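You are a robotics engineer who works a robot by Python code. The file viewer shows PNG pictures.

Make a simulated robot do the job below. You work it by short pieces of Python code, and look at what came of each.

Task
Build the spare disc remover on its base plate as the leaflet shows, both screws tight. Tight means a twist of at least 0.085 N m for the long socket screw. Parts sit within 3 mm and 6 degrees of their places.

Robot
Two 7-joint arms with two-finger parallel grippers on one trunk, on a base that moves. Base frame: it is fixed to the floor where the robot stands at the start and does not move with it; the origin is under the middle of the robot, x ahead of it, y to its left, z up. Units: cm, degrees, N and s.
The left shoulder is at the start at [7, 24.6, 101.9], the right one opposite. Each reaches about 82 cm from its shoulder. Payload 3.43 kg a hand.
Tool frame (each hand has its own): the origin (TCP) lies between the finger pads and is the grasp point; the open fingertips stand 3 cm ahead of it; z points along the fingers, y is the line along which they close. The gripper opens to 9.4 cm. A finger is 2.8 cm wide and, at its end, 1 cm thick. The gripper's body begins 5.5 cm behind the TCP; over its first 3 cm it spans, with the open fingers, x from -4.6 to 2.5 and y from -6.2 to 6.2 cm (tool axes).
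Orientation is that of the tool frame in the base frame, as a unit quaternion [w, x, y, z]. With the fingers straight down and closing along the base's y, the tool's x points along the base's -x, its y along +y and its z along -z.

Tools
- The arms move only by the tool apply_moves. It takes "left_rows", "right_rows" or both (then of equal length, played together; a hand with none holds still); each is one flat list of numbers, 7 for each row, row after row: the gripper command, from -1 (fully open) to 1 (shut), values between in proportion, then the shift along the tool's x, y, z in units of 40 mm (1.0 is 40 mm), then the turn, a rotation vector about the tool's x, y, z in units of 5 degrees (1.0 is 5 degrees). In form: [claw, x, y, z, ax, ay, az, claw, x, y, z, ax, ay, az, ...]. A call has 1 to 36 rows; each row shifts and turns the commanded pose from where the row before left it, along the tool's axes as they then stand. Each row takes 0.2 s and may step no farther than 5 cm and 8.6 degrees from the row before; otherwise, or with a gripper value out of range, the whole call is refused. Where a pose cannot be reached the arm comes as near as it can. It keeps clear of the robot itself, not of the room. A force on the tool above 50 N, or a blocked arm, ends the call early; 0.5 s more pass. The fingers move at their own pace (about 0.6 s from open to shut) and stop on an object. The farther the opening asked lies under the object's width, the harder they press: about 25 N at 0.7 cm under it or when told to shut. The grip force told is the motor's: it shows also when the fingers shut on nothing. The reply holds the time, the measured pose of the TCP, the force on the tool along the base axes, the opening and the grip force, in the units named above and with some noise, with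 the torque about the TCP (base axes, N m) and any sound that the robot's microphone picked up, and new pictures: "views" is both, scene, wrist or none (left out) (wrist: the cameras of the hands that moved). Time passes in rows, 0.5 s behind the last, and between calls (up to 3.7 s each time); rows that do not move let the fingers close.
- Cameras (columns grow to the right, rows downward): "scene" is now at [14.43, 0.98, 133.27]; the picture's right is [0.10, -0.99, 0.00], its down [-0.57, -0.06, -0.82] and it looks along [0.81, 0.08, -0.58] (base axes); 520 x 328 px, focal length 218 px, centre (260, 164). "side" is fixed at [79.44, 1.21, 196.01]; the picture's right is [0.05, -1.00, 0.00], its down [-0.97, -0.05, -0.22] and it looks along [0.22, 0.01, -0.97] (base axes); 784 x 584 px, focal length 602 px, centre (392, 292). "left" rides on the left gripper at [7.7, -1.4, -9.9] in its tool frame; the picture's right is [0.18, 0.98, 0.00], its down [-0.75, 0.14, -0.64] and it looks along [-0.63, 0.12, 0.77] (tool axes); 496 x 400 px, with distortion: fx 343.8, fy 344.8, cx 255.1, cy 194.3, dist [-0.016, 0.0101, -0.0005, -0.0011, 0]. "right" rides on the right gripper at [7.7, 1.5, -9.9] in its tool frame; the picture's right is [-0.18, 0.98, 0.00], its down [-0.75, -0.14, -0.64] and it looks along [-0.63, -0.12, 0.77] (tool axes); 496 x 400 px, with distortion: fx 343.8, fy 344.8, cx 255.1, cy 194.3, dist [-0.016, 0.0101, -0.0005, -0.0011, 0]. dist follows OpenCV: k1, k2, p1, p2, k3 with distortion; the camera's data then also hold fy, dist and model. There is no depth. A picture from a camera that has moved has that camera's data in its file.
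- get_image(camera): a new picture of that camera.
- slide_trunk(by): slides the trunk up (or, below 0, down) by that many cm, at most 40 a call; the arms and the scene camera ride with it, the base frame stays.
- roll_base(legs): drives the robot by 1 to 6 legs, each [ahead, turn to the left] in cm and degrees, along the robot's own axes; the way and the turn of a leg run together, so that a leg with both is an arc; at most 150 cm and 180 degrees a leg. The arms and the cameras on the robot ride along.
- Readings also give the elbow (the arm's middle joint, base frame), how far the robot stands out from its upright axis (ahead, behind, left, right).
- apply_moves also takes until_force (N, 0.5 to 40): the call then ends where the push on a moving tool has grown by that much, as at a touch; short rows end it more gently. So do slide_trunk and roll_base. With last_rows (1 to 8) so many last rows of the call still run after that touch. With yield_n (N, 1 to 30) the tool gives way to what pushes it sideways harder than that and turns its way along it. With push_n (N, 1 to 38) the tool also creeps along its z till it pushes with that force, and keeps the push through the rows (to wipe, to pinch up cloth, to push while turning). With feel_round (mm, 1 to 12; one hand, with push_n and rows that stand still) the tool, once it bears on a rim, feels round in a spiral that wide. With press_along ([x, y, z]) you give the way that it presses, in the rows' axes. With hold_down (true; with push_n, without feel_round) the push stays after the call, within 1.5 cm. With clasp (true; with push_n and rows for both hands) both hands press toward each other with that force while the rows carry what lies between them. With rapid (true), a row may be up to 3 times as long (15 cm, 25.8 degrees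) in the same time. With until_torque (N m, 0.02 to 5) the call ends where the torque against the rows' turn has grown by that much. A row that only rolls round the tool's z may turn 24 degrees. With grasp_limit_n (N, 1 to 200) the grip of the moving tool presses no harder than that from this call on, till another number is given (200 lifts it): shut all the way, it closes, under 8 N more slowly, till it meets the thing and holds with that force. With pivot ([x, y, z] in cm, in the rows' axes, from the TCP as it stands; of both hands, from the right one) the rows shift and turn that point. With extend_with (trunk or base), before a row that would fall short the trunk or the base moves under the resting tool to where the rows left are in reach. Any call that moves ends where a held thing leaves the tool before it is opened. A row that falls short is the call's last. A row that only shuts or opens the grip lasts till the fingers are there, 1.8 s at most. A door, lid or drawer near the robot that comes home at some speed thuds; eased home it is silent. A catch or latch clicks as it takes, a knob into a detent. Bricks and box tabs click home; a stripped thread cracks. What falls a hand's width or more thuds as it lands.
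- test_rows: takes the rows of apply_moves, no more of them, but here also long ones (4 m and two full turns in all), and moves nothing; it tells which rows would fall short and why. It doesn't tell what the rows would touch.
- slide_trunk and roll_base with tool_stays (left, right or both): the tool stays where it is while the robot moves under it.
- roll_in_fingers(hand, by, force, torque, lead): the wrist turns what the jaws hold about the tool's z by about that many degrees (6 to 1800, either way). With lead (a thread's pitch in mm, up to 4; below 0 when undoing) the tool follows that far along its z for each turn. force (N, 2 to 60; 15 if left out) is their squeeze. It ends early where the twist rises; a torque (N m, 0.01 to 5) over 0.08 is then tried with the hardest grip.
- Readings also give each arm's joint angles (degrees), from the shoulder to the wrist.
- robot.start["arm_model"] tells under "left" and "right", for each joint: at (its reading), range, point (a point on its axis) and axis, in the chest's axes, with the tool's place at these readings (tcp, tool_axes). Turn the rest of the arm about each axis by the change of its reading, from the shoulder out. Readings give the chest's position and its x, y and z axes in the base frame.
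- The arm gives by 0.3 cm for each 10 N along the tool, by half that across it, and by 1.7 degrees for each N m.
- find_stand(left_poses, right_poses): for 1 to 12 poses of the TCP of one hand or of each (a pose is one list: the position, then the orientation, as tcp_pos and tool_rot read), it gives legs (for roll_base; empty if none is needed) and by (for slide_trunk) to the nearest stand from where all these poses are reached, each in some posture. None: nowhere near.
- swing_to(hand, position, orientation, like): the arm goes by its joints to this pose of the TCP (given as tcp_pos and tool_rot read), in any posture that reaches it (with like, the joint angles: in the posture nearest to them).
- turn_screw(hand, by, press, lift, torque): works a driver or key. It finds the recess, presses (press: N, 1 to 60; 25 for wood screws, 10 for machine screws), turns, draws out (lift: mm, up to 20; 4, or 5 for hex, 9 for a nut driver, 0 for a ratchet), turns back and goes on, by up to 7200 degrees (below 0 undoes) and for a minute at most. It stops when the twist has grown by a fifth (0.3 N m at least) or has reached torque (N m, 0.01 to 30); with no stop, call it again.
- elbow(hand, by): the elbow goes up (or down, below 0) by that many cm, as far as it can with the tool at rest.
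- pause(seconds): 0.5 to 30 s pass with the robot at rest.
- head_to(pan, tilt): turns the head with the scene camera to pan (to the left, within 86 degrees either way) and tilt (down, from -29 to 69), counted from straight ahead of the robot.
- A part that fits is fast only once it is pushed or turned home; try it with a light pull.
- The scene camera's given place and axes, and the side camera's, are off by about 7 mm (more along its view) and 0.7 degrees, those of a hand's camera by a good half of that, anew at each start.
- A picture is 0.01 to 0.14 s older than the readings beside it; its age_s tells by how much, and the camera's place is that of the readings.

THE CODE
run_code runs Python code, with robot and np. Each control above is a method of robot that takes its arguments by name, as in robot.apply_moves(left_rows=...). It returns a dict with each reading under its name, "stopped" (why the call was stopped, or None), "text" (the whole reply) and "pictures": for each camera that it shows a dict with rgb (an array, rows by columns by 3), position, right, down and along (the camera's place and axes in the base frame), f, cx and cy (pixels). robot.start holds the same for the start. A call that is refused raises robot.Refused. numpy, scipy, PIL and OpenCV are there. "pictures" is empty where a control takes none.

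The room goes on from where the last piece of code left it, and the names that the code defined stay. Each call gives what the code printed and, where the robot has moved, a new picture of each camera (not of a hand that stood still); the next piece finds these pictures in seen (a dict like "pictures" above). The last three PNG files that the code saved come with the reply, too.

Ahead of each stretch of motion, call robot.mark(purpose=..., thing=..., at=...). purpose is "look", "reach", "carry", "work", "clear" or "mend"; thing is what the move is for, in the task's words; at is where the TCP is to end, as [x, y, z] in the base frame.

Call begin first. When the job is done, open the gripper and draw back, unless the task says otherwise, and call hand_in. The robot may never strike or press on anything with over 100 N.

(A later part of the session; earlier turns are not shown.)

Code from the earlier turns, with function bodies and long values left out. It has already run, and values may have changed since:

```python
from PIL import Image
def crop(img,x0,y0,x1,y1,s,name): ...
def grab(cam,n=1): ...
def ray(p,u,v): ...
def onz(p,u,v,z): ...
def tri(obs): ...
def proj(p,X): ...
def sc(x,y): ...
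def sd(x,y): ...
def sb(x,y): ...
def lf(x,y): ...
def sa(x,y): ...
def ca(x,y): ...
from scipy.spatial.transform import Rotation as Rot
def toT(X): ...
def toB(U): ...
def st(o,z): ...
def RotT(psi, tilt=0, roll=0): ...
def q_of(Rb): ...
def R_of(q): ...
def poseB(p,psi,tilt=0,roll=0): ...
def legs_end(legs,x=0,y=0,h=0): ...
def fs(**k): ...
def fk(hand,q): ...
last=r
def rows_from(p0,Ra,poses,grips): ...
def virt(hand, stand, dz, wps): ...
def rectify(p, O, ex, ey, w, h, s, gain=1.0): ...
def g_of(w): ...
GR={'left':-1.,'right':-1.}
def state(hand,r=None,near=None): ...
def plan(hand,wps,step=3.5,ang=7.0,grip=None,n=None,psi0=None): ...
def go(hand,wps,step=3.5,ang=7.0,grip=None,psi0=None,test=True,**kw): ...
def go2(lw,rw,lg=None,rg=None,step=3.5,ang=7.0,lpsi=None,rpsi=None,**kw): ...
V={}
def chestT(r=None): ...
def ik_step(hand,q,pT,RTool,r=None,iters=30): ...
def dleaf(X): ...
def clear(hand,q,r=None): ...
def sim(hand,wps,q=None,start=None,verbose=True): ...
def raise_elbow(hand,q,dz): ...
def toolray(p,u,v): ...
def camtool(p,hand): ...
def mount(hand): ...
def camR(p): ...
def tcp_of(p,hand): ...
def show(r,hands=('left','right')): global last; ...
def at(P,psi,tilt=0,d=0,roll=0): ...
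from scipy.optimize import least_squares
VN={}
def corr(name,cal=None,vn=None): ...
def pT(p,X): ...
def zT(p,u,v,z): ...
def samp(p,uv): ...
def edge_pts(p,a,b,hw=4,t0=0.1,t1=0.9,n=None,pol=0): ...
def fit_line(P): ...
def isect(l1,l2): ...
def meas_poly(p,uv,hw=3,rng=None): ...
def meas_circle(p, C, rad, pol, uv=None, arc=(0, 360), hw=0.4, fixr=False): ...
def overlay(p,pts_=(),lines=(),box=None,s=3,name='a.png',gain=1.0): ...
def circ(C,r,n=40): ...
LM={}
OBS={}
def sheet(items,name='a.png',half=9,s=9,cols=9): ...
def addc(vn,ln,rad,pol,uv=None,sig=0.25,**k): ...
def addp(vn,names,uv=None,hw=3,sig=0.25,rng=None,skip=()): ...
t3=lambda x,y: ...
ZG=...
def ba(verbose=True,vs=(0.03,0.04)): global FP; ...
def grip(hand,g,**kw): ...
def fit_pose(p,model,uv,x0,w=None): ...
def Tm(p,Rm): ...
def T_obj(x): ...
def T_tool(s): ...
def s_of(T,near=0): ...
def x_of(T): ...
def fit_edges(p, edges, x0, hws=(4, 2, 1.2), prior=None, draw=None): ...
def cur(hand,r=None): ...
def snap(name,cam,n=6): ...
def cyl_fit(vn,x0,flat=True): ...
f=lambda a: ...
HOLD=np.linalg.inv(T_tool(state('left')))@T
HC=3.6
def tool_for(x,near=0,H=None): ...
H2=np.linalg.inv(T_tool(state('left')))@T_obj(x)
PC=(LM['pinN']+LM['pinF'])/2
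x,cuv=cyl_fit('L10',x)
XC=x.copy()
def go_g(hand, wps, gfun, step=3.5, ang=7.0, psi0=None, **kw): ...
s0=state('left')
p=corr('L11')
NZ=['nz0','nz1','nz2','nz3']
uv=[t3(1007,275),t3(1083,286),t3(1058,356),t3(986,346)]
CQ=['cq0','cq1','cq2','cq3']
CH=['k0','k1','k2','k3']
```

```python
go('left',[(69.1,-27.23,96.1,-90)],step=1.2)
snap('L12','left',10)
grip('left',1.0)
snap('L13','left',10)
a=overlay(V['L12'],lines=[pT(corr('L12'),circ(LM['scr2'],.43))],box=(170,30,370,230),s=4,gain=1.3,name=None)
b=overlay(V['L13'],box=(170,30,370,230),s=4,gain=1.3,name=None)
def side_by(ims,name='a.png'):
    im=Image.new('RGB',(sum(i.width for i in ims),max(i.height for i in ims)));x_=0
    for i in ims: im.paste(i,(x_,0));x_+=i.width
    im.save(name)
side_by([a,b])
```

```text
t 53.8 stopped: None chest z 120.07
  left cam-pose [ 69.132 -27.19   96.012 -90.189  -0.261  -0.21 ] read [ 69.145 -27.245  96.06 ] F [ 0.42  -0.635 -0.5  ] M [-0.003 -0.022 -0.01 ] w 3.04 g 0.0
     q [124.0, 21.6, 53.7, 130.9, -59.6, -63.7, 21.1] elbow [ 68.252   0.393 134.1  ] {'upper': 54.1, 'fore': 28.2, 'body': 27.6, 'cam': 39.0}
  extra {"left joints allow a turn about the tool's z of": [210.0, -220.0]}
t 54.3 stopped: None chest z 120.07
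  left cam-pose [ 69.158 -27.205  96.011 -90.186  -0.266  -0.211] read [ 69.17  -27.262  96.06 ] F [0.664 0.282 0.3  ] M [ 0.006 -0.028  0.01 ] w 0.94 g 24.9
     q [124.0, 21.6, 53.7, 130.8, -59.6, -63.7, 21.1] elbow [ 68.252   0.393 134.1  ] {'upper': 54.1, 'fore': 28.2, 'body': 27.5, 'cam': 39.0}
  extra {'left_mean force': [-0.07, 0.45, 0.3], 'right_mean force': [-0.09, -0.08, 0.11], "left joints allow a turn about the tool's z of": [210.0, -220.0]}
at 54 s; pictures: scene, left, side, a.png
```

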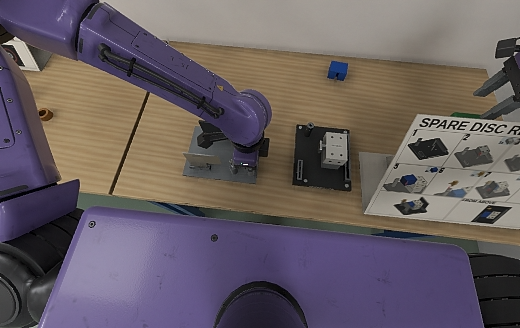

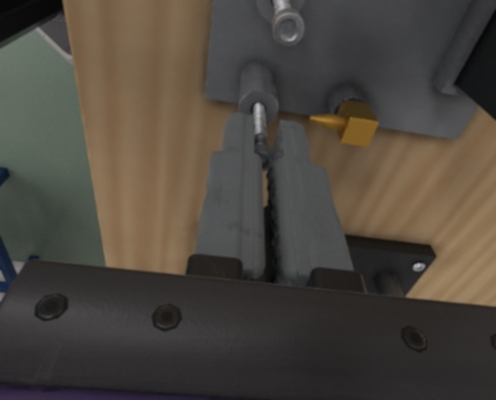

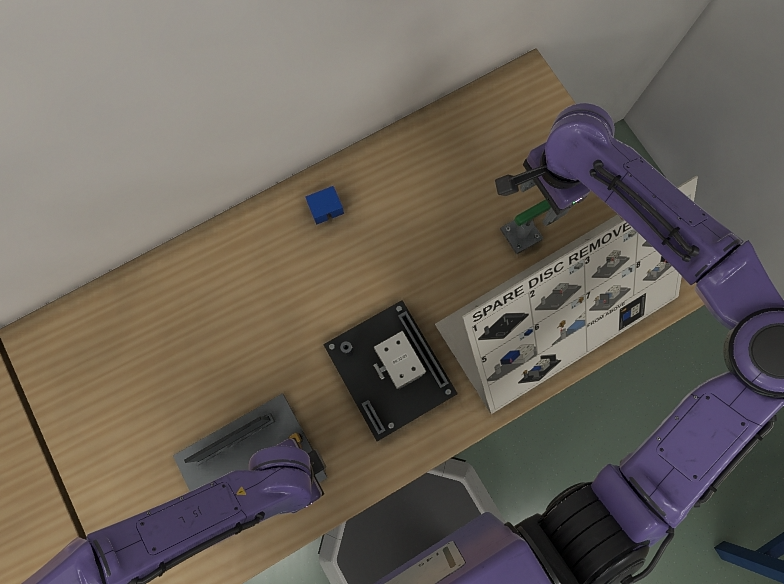

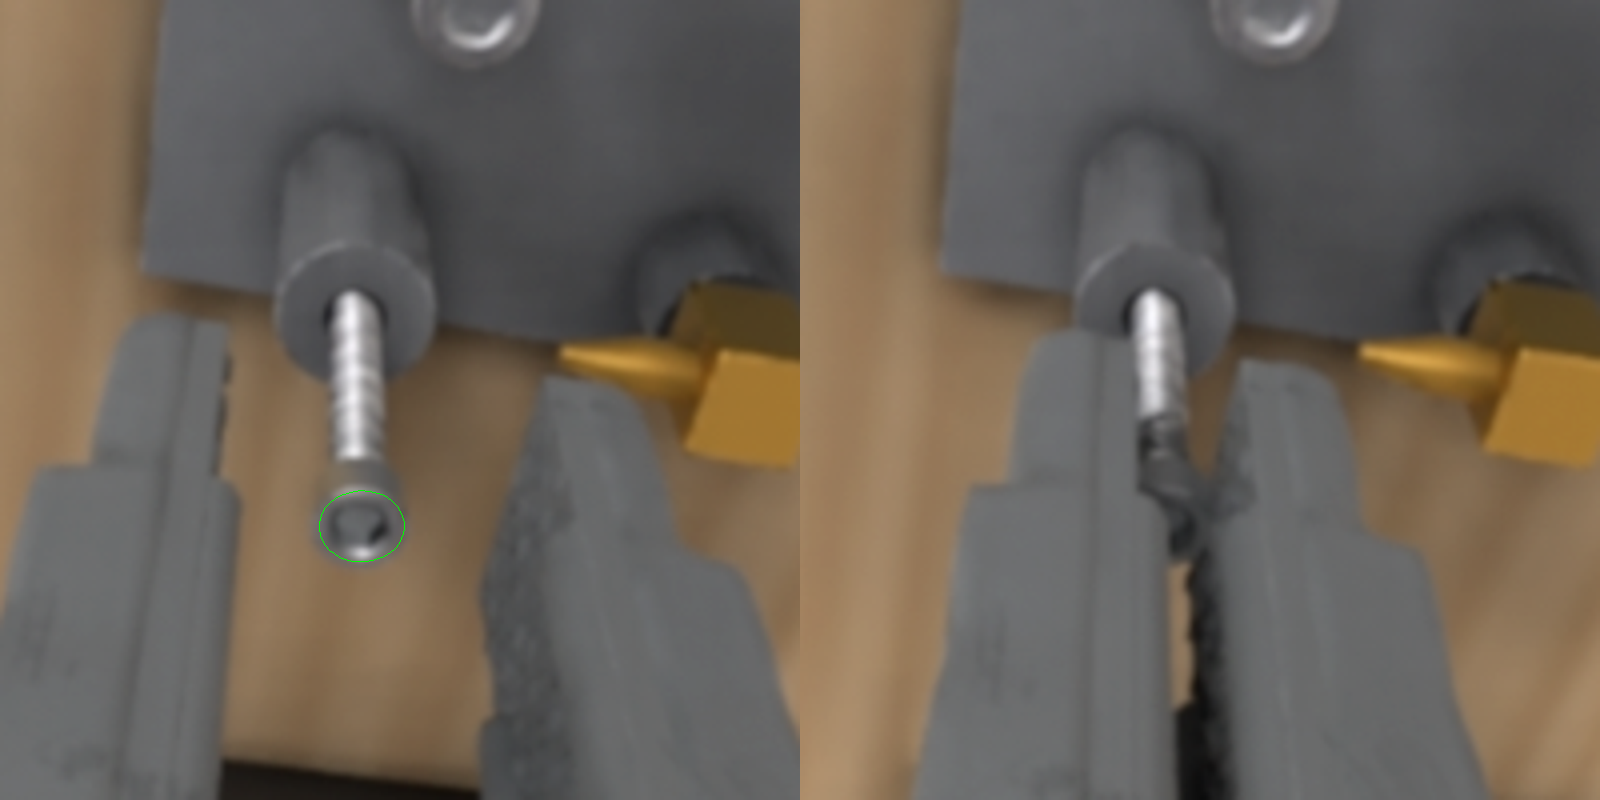

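```python
s0=state('left');SG1=s0.copy()
robot.mark(purpose="carry",thing="long socket screw",at=list(toB([74.45,-51.26,97])))
go('left',[s0+[0,0,2.5,0,0,0],s0+[0,0,5.5,0,0,0],(70.5,-34,105,-90),(73.5,-47,106,-90),(74.45,-51.26,105.5,-90)],step=2.0)
snap('L14','left',10);snap('C4','scene',16);snap('S3','side',6)
Tt=T_tool(state('left'));tip=(Tt@[0,0,10.55,1])[:3]
p=corr('L14')
a=overlay(p,lines=[pT(p,circ(LM[k],.35)) for k in CH]+[pT(p,circ(tip,.27))],box=(190,10,390,180),s=5,gain=1.2,name=None)
p=corr('C4')
b=overlay(p,pts_=pT(p,[LM[k] for k in CH]+[tip]),box=(300,110,370,195),s=10,gain=1.3,name=None)
side_by([a,b])
```

```text
t 58.2 stopped: None chest z 119.96
  left cam-pose [ 74.4   -51.289 105.467 -89.661   0.157   0.321] read [ 74.334 -51.221 105.5  ] F [-0.836  0.549 -0.2  ] M [ 0.022 -0.003  0.   ] w 0.94 g 25.2
     q [122.3, -17.7, 70.1, 77.5, -27.1, -84.6, 17.2] elbow [ 67.876 -19.688 133.34 ] {'upper': 40.2, 'fore': 10.4, 'body': 3.7, 'cam': 15.7}
  extra {"left joints allow a turn about the tool's z of": [230.0, -10.0]}
at 58 s; pictures: scene, left, side, a.png
```

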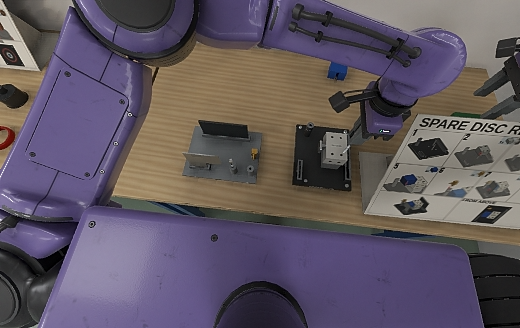

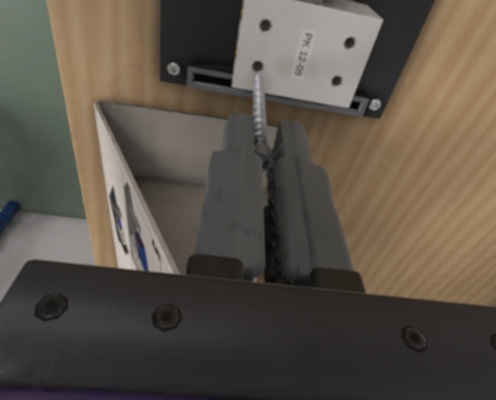

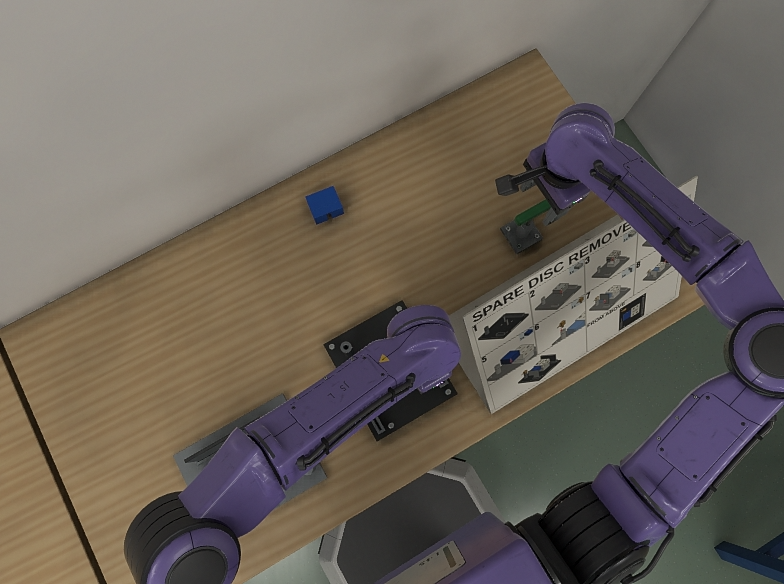

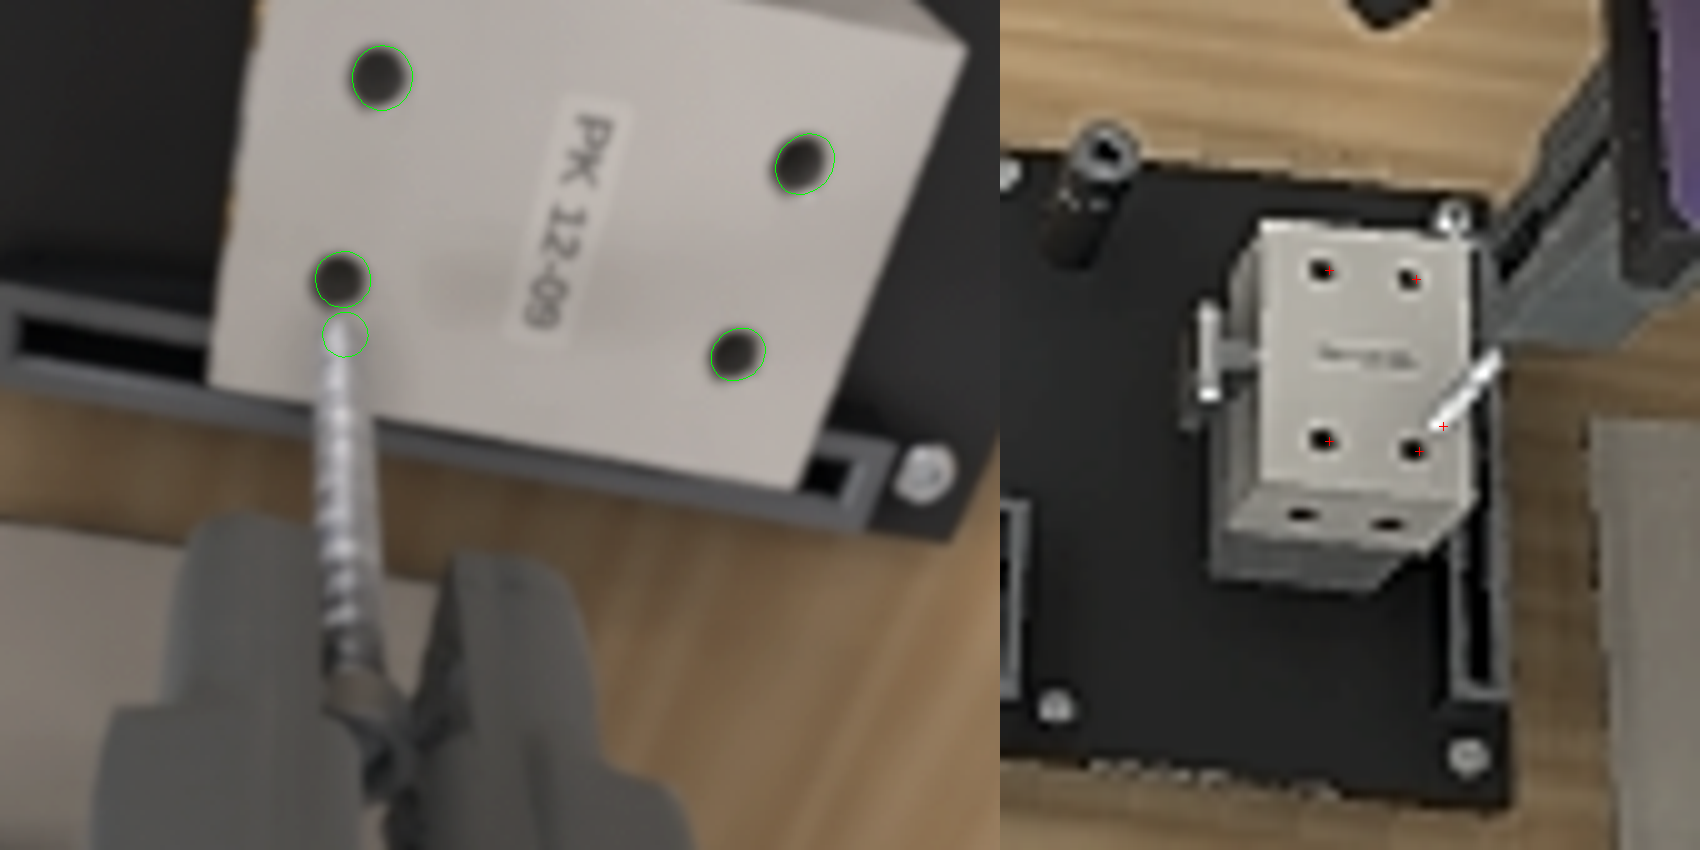

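```python
snap('L14','left',24)
for n in CH: addc('L14',n,.35,1,sig=.5)
addc('L14','bFR',.48,-1,hw=.25,sig=.4);addc('L14','bBR',.48,-1,hw=.25,sig=.4)
OBS[('L14','cq2')]=(190+968/5-.5,10+47/5-.5,.6);OBS[('L14','cq3')]=(190+797/5-.5,10+491/5-.5,.6);OBS[('L14','cq0')]=(190+208/5-.5,10+384/5-.5,.6)
def local(vn,vs=(0.08,0.1)):
    ks=[k for k in OBS if k[0]==vn];o=np.array([OBS[k] for k in ks]);X=np.array([LM[k[1]] for k in ks])
    r_=least_squares(lambda n:np.r_[((pT(corr(vn,None,n),X)-o[:,:2])/o[:,2:]).ravel(),n/np.array([vs[0]]*3+[vs[1]]*3)],np.zeros(6),loss='soft_l1',f_scale=2)
    VN[vn]=r_.x;print('local',vn,r_.x,'rms',np.sqrt((r_.fun[:-6]**2).mean()))
local('L14')
def enh(p,box,s,lines=(),pts_=(),lo=None,hi=None):
    x0,y0,x1,y1=box;f=p['f32'];c=f[y0:y1,x0:x1];lo=np.percentile(c,2) if lo is None else lo;hi=np.percentile(c,99.7) if hi is None else hi
    q=dict(p);q['rgb']=np.clip((f-lo)/(hi-lo)*255,0,255).astype(np.uint8);return overlay(q,pts_,lines,box,s,None)
p=corr('L14');head=(Tt@[0,0,2.5,1])[:3]
side_by([enh(p,(238,55,278,105),18,lo=130,hi=215),enh(p,(238,55,278,105),18,[pT(p,circ(LM['k0'],.35)),pT(p,circ(tip,.27)),pT(p,[tip+[.28,0,0],head+[.28,0,0]]),pT(p,[tip-[.28,0,0],head-[.28,0,0]])],lo=60,hi=215)])
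print(tip,LM['k0'])
```

```text
L14 k0 [ 74.382 -51.279  93.311] 0.319
L14 k1 [ 74.393 -48.862  93.31 ] 0.311
L14 k2 [ 79.608 -48.879  93.31 ] 0.304
L14 k3 [ 79.602 -51.278  93.311] 0.303
L14 bFR [ 68.157 -55.094  86.75 ] 0.523
L14 bBR [ 85.8   -55.063  86.751] 0.528
local L14 [ 0.038  0.002 -0.007  0.001  0.034  0.059] rms 0.48926660260492905
[ 74.459 -51.318  94.917] [ 74.444 -51.252  93.311]
at 58 s; pictures: a.png
```

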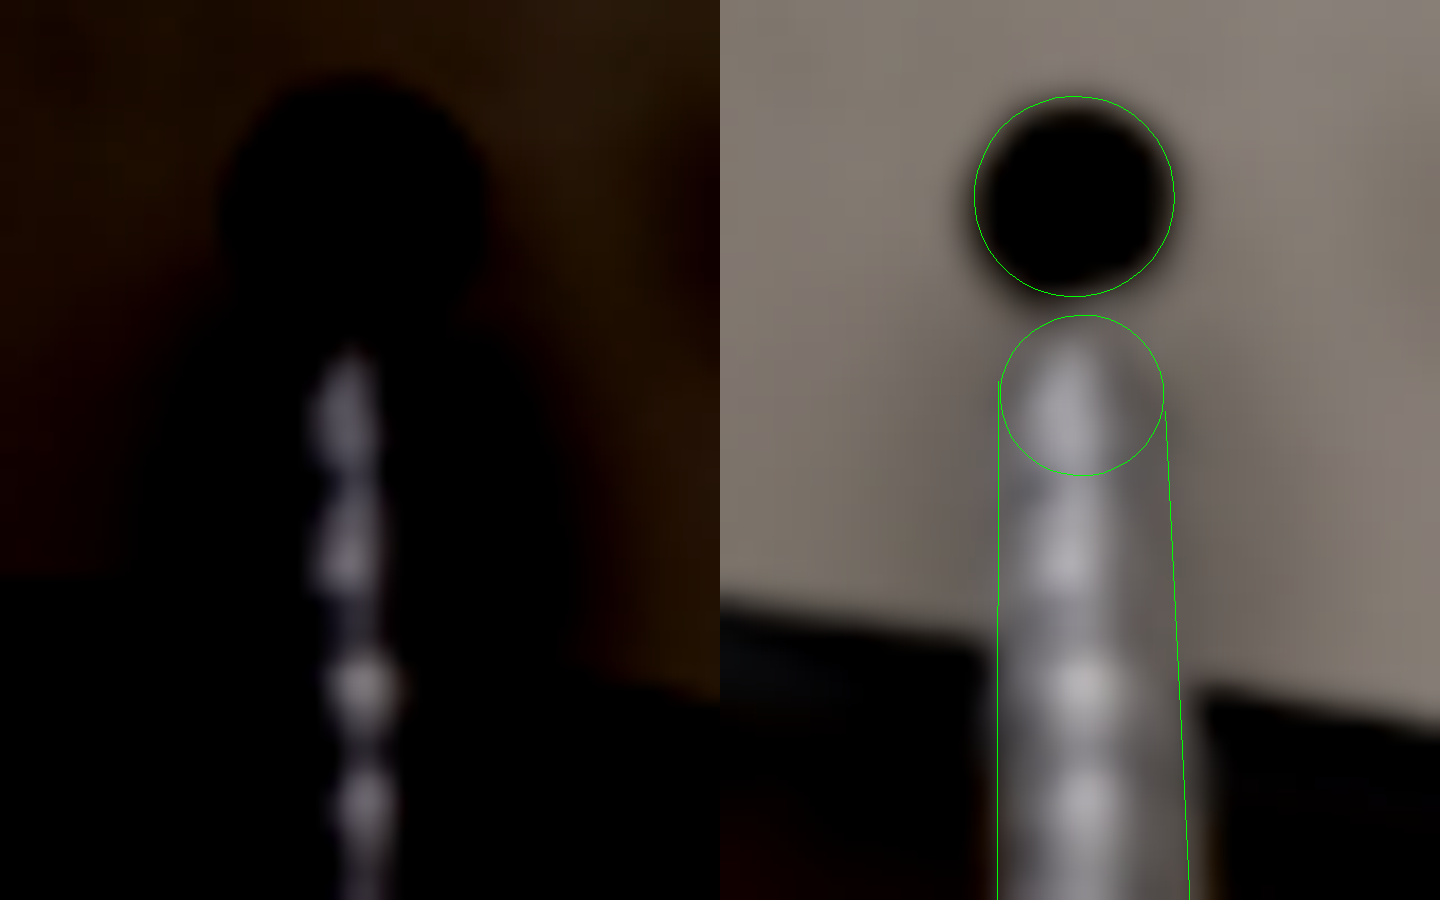

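```python
h=LM['k0'];off=[-0.02,0,10.55]
r=go('left',[at((h[0],h[1],93.8),-89.8,0.1,off,0.1),at((h[0],h[1],92),-90,0,off),at((h[0],h[1],86.0),-90,0,off)],step=0.5,until_force=4)
snap('L15','left',10)
overlay(V['L15'],box=(0,0,496,300),gain=1.3);print(r['text'])
```

```text
t 62.5 stopped: None chest z 119.97
  left cam-pose [ 74.473 -51.225  96.492 -90.26    0.089  -0.19 ] read [ 74.411 -51.212  96.53 ] F [-0.217 -0.695 -0.2  ] M [-0.008  0.005 -0.03 ] w 0.94 g 25.1
     q [110.6, -19.8, 65.4, 77.2, -39.5, -77.4, 17.3] elbow [ 69.687 -20.1   128.04 ] {'upper': 36.8, 'fore': 4.4, 'body': 3.7, 'cam': 14.8}
  extra {"left joints allow a turn about the tool's z of": [210.0, -10.0]}
time_s: 62.5
left_tcp_pos: [90.31, -1.95, 96.53]
left_tool_rot: [0.0, 0.477, 0.879, -0.002]
left_force: [0.2, -0.7, -0.2]
left_torque: [-0.01, 0.0, -0.03]
left_gripper_width: 0.94
left_grip_force: 25.1
left_joint angles: [110.6, -19.8, 65.4, 77.2, -39.5, -77.4, 17.3]
left_elbow: [69.28, 21.46, 128.04]
right_tcp_pos: [117.77, -21.05, 105.83]
right_tool_rot: [0.002, 0.474, 0.881, 0.001]
right_force: [-0.7, 0.4, -0.2]
right_torque: [0.03, 0.0, -0.01]
right_gripper_width: 5.69
right_grip_force: 0.2
right_joint angles: [152.9, 65.3, 17.0, 89.1, -39.4, -94.2, 125.2]
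right_elbow: [90.75, -40.3, 130.22]
left joints allow a turn about the tool's z of: [210.0, -10.0]
trunk travel left (down, up): [-78.0, 6.0]
robot x, y, heading: [49.28, -6.7, 34.1]
stands out: [54.4, 27.2, 31.5, 57.9]
chest position: [49.71, -6.92, 119.97]
chest axes: [[0.8293, 0.5588, -0.0001], [-0.5588, 0.8293, 0.0003], [0.0002, -0.0002, 1.0]]
head pan, tilt: [6.0, 68.7]
at 62 s; pictures: scene, left, side, a.png
```

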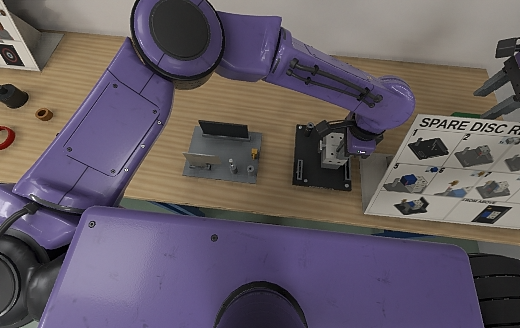

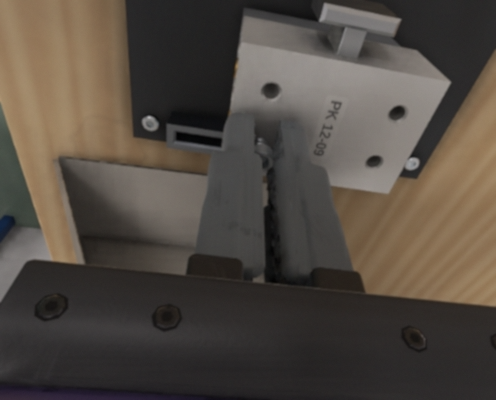

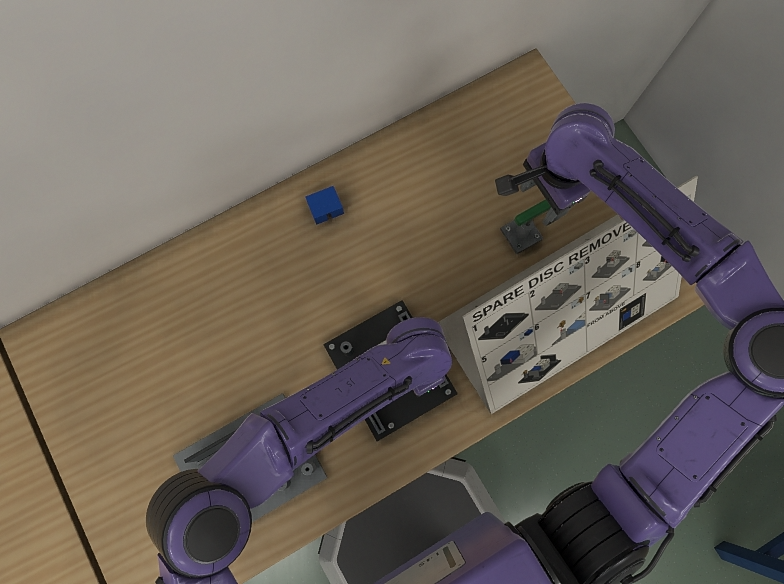

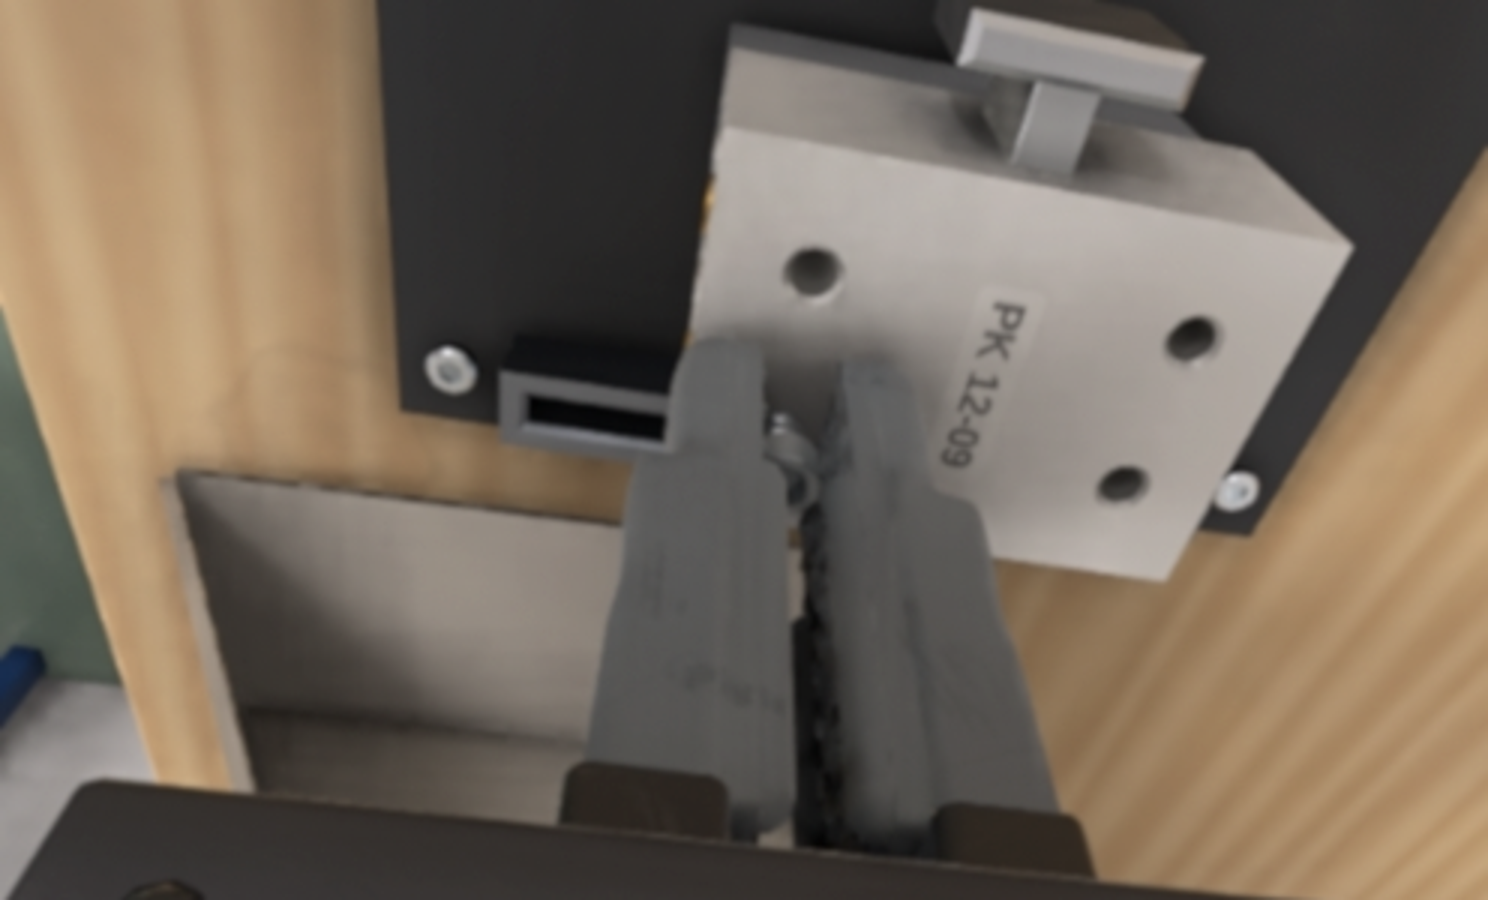

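```python
robot.mark(purpose="clear",thing="long socket screw",at=list(toB([74.45,-51,99])))
grip('left',g_of(3.0))
snap('L16','left',10)
overlay(V['L16'],lines=[pT(corr('L16'),circ([h[0],h[1],94.3],.5))],box=(190,80,340,200),s=8,gain=1.3)
s0=state('left')
robot.mark(purpose="reach",thing="second long socket screw",at=list(toB([69.09,-22.26,96.2])))
go('left',[s0+[0,0.1,2.6,0,0,0],(72,-38,100.3,-90),(69.09,-22.5,99.3,-90)],step=3)
snap('L17','left',10);snap('S4','side',8);snap('C5','scene',8)
p=corr('L17');overlay(p,lines=[pT(p,circ(LM['scr1'],.5))],box=(0,0,496,300),gain=1.3,name='b.png')
```

```text
t 63.0 stopped: None chest z 119.96
  left cam-pose [ 74.506 -51.248  96.481 -90.255  -0.004  -0.158] read [ 74.445 -51.234  96.52 ] F [-0.389  0.136  0.3  ] M [-0.003 -0.022  0.04 ] w 2.99 g 0.1
     q [110.6, -19.8, 65.4, 77.1, -39.5, -77.5, 17.3] elbow [ 69.687 -20.1   128.04 ] {'upper': 36.8, 'fore': 4.4, 'body': 3.7, 'cam': 14.8}
  extra {'left_mean force': [-0.09, -0.18, -0.03], 'right_mean force': [0.26, 0.1, 0.0], "left joints allow a turn about the tool's z of": [210.0, -10.0]}
t 66.0 stopped: None chest z 119.93
  left cam-pose [ 69.002 -22.502  99.552 -89.735   0.047   0.009] read [ 69.015 -22.47   99.62 ] F [ 0.389 -0.136 -0.2  ] M [ 0.014 -0.033  0.05 ] w 2.99 g 0.2
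     q [129.8, 35.4, 52.8, 137.7, -55.5, -70.5, 16.7] elbow [ 64.761   6.717 134.39 ] {'upper': 54.1, 'fore': 33.5, 'body': 32.4, 'cam': 44.0}
  extra {"left joints allow a turn about the tool's z of": [240.0, -230.0]}
at 66 s; pictures: scene, left, side, a.png, b.png
```

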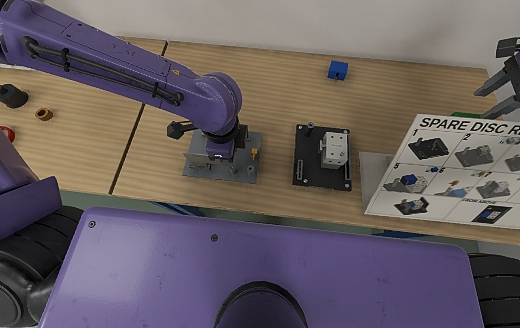

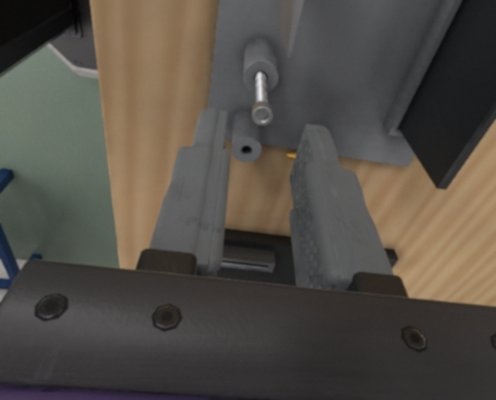

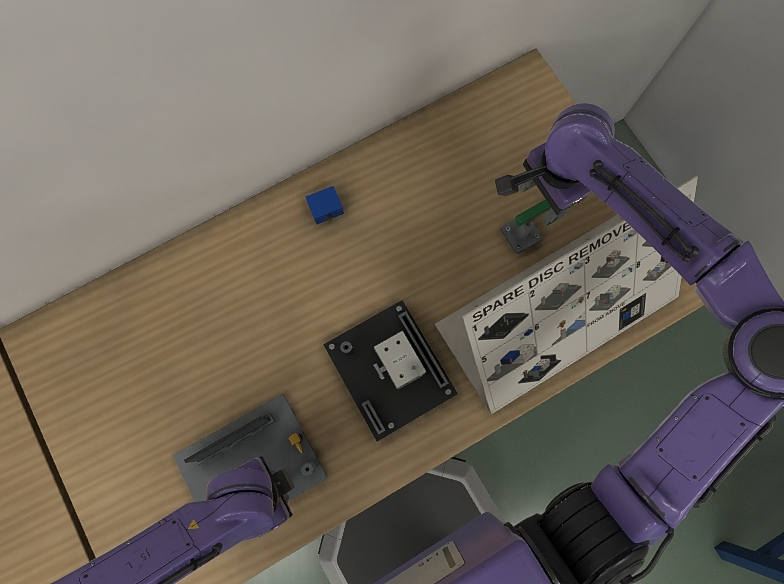

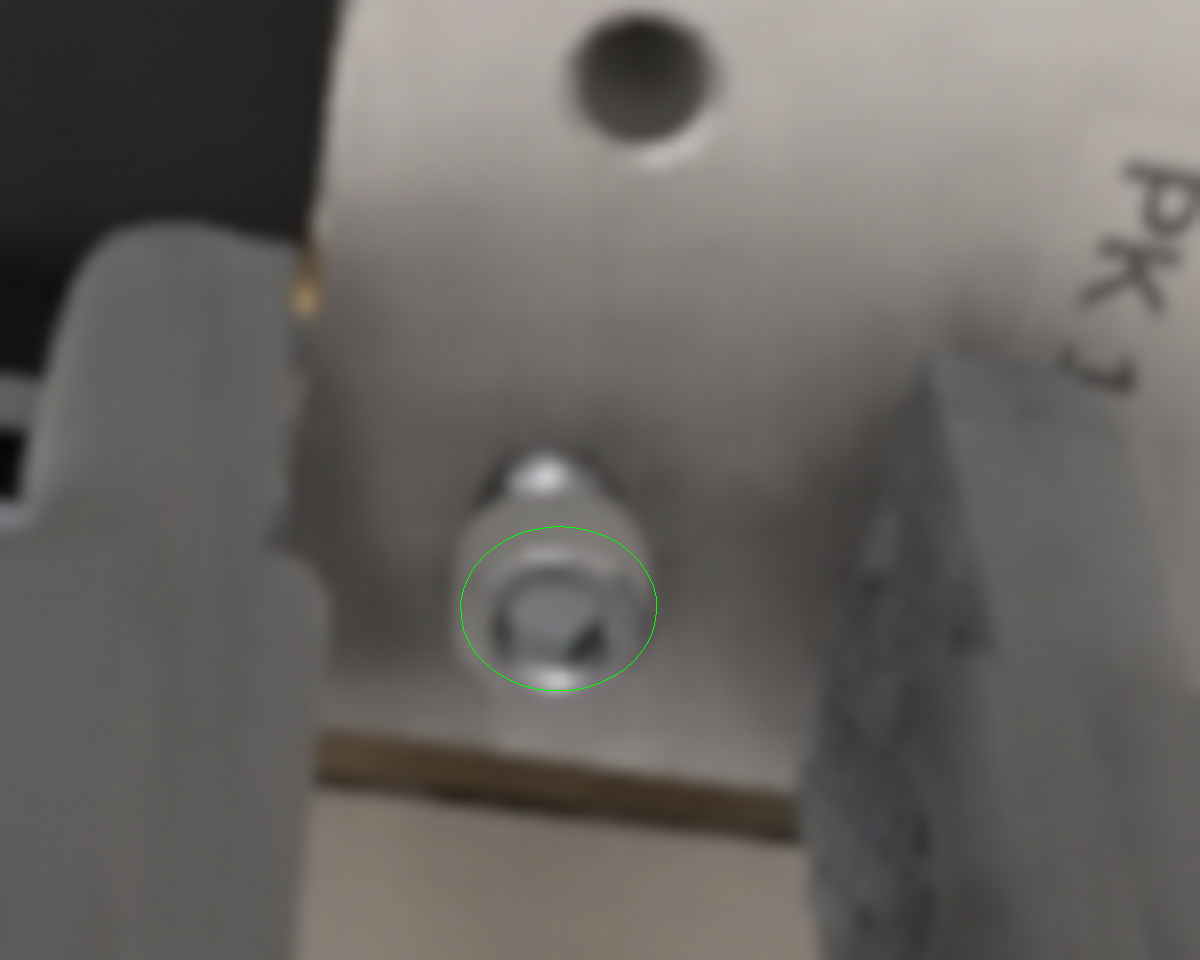

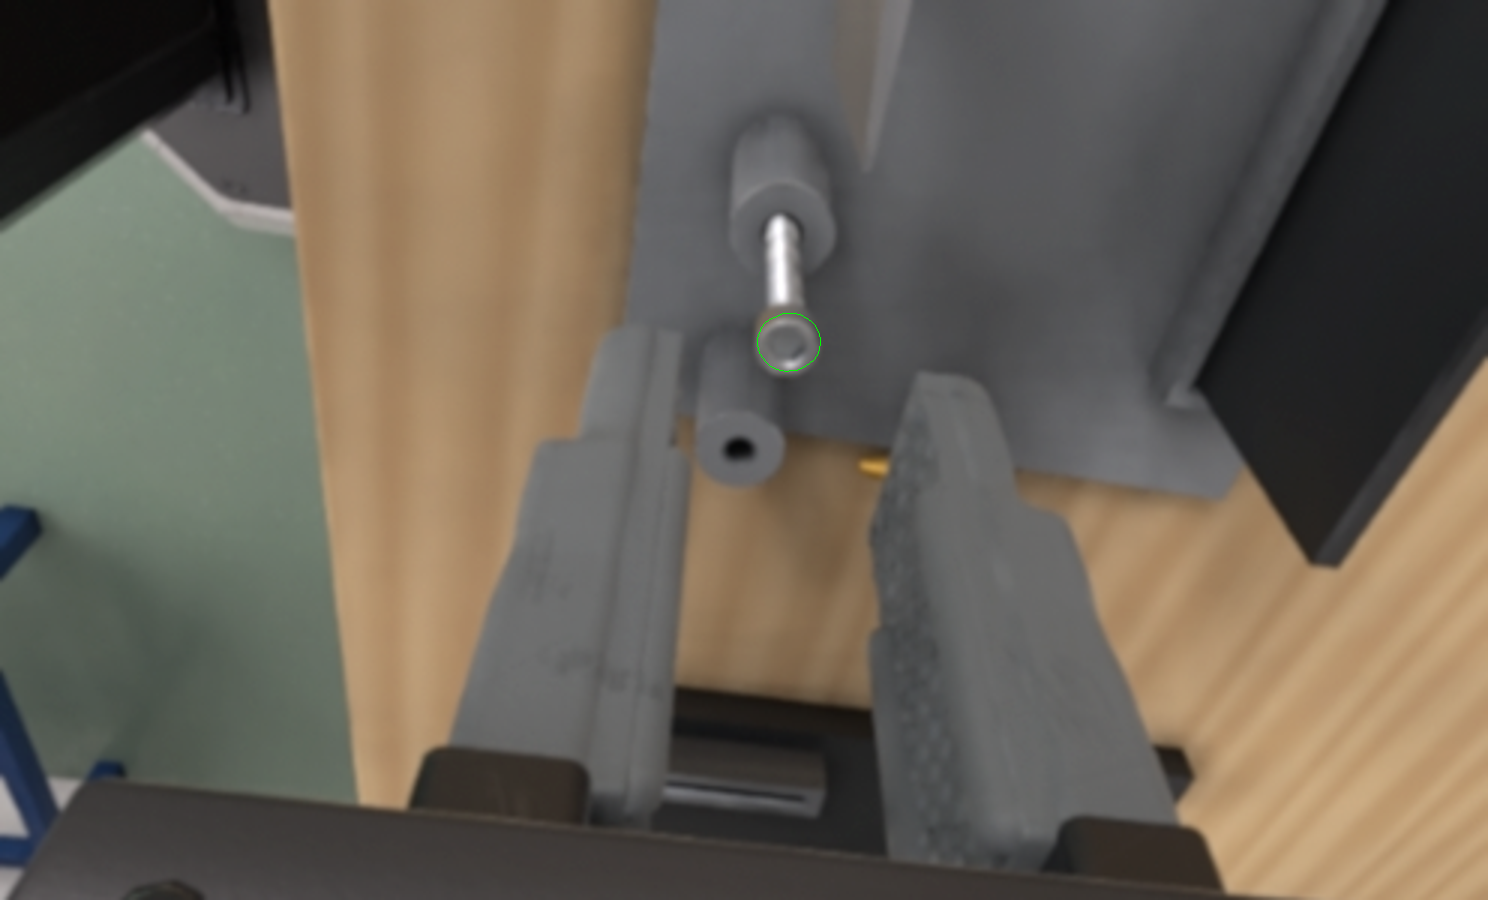

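```python
go('left',[(69.08,-22.28,96.1,-90)],step=1.2)
snap('L18','left',6)
assert np.linalg.norm(last['left_force'])<3
grip('left',1.0)
assert 0.8<last['left_gripper_width']<1.1
s0=state('left');h=LM['k2']
robot.mark(purpose="carry",thing="second long socket screw",at=list(toB([h[0],h[1],96.5])))
go('left',[s0+[0,0,2.5,0,0,0],s0+[0,0,5.5,0,0,0],(71.5,-29,105,-90),(78,-45,106,-90),(h[0],h[1],105.5,-90)],step=2.0)
snap('L19','left',24);snap('C6','scene',16)
for n in ['k1','k2','k3']: addc('L19',n,.35,1,sig=.5)
addc('L19','bFR',.48,-1,hw=.25,sig=.4)
local('L19')
Tt=T_tool(state('left'));tip=(Tt@[0,0,10.45,1])[:3];head=(Tt@[0,0,2.5,1])[:3];print(tip,h)
p=corr('L19')
a=enh(p,(238,55,278,105),17,[pT(p,circ(h,.35)),pT(p,circ(tip,.27)),pT(p,[tip+[.28,0,0],head+[.28,0,0]]),pT(p,[tip-[.28,0,0],head-[.28,0,0]])],lo=60,hi=215)
p=corr('C6')
b=overlay(p,pts_=pT(p,[LM[k] for k in CH]+[tip]),box=(300,110,370,195),s=10,gain=1.3,name=None)
side_by([a,b])
```

```text
t 67.2 stopped: None chest z 119.92
  left cam-pose [ 69.066 -22.164  95.868 -90.146  -0.174  -0.131] read [ 69.016 -22.16   95.96 ] F [ 0.525  0.253 -0.5  ] M [ 0.036  0.036 -0.01 ] w 2.99 g 0.0
     q [124.6, 33.6, 49.8, 136.8, -64.0, -67.0, 18.1] elbow [ 66.159   6.314 132.91 ] {'upper': 54.1, 'fore': 33.2, 'body': 32.6, 'cam': 44.0}
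  extra {"left joints allow a turn about the tool's z of": [200.0, -240.0]}
t 67.7 stopped: None chest z 119.92
  left cam-pose [ 69.068 -22.177  95.872 -90.145  -0.179  -0.135] read [ 69.019 -22.174  95.96 ] F [-0.327 -0.862  0.1  ] M [-0.005 -0.008  0.   ] w 0.92 g 24.5
     q [124.6, 33.6, 49.8, 136.8, -63.9, -67.0, 18.1] elbow [ 66.159   6.314 132.91 ] {'upper': 54.1, 'fore': 33.2, 'body': 32.6, 'cam': 44.0}
  extra {'left_mean force': [-0.32, -0.21, 0.07], 'right_mean force': [0.27, 0.23, 0.2], "left joints allow a turn about the tool's z of": [200.0, -240.0]}
t 72.1 stopped: None chest z 119.98
  left cam-pose [ 79.663 -48.851 105.539 -90.18   -0.135  -0.105] read [ 79.698 -48.882 105.62 ] F [-0.165 -0.251 -0.4  ] M [-0.022 -0.069  0.02 ] w 0.92 g 25.1
     q [118.4, -14.5, 68.3, 72.1, -27.5, -88.4, 10.9] elbow [ 69.228 -17.884 131.93 ] {'upper': 40.7, 'fore': 12.1, 'body': 6.0, 'cam': 17.7}
  extra {"left joints allow a turn about the tool's z of": [230.0, -40.0]}
L19 k1 [ 74.331 -48.743  93.31 ] 0.319
L19 k2 [ 79.556 -48.764  93.31 ] 0.307
L19 k3 [ 79.511 -51.166  93.311] 0.282
L19 bFR [ 68.173 -54.929  86.75 ] 0.522
local L19 [ 0.099  0.102  0.001 -0.048  0.011 -0.006] rms 0.5484987214228656
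[ 79.644 -48.826  95.089] [ 79.674 -48.865  93.31 ]
at 72 s; pictures: scene, left, side, a.png
```

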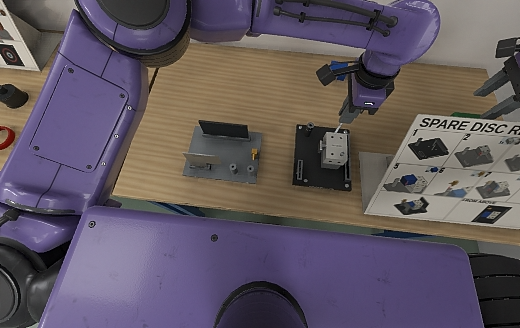

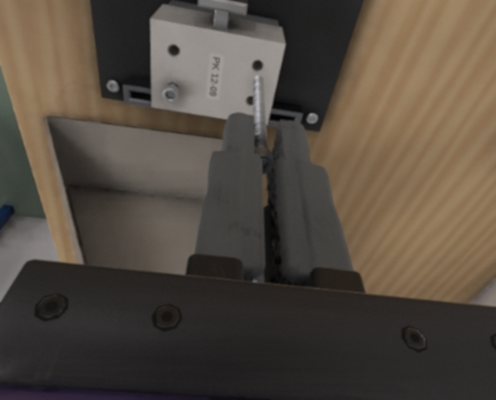

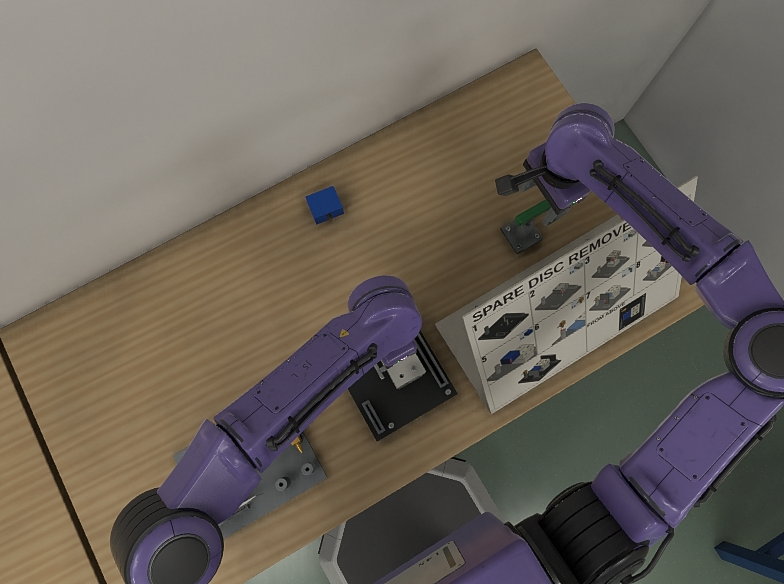

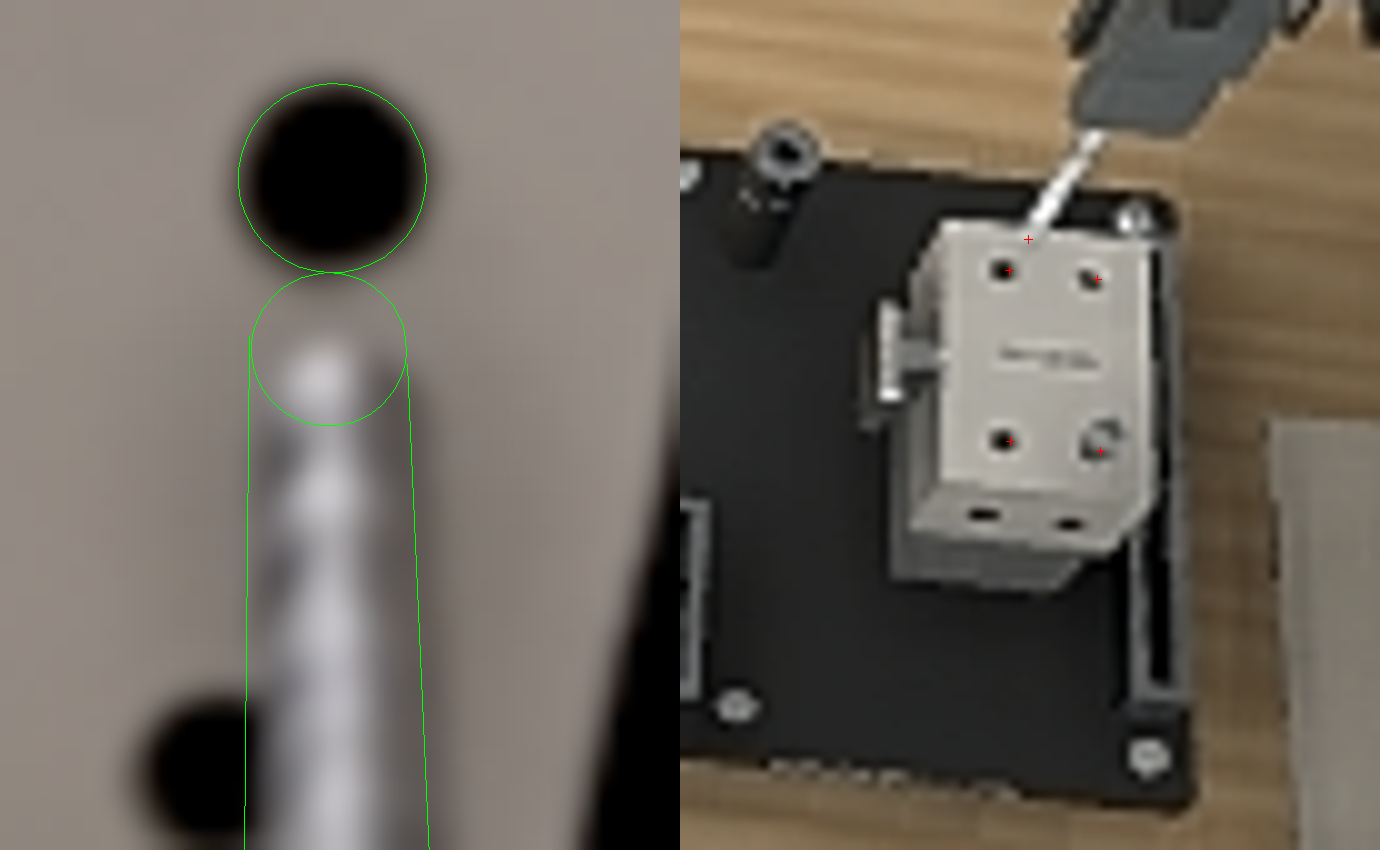

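```python
s0=state('left')
r=go('left',[s0+[0.0,0.16,-1.1,0,0,0],s0+[0,0.16,-3,0,0,0],s0+[-0.03,0.16,96.6-s0[2],0,0,0]],step=0.5,until_force=4)
snap('L20','left',6)
overlay(V['L20'],box=(0,0,496,300),gain=1.3)
```

```text
t 76.3 stopped: None chest z 119.84
  left cam-pose [ 79.795 -48.8    96.663 -90.18   -0.15   -0.081] read [ 79.854 -48.865  96.61 ] F [-0.951  1.103  0.3  ] M [0.005 0.044 0.   ] w 0.92 g 24.7
     q [110.4, -17.2, 61.6, 72.3, -36.2, -77.9, 8.6] elbow [ 70.439 -18.955 127.93 ] {'upper': 37.8, 'fore': 6.9, 'body': 6.0, 'cam': 17.4}
  extra {"left joints allow a turn about the tool's z of": [200.0, -40.0]}
at 76 s; pictures: scene, left, side, a.png
```

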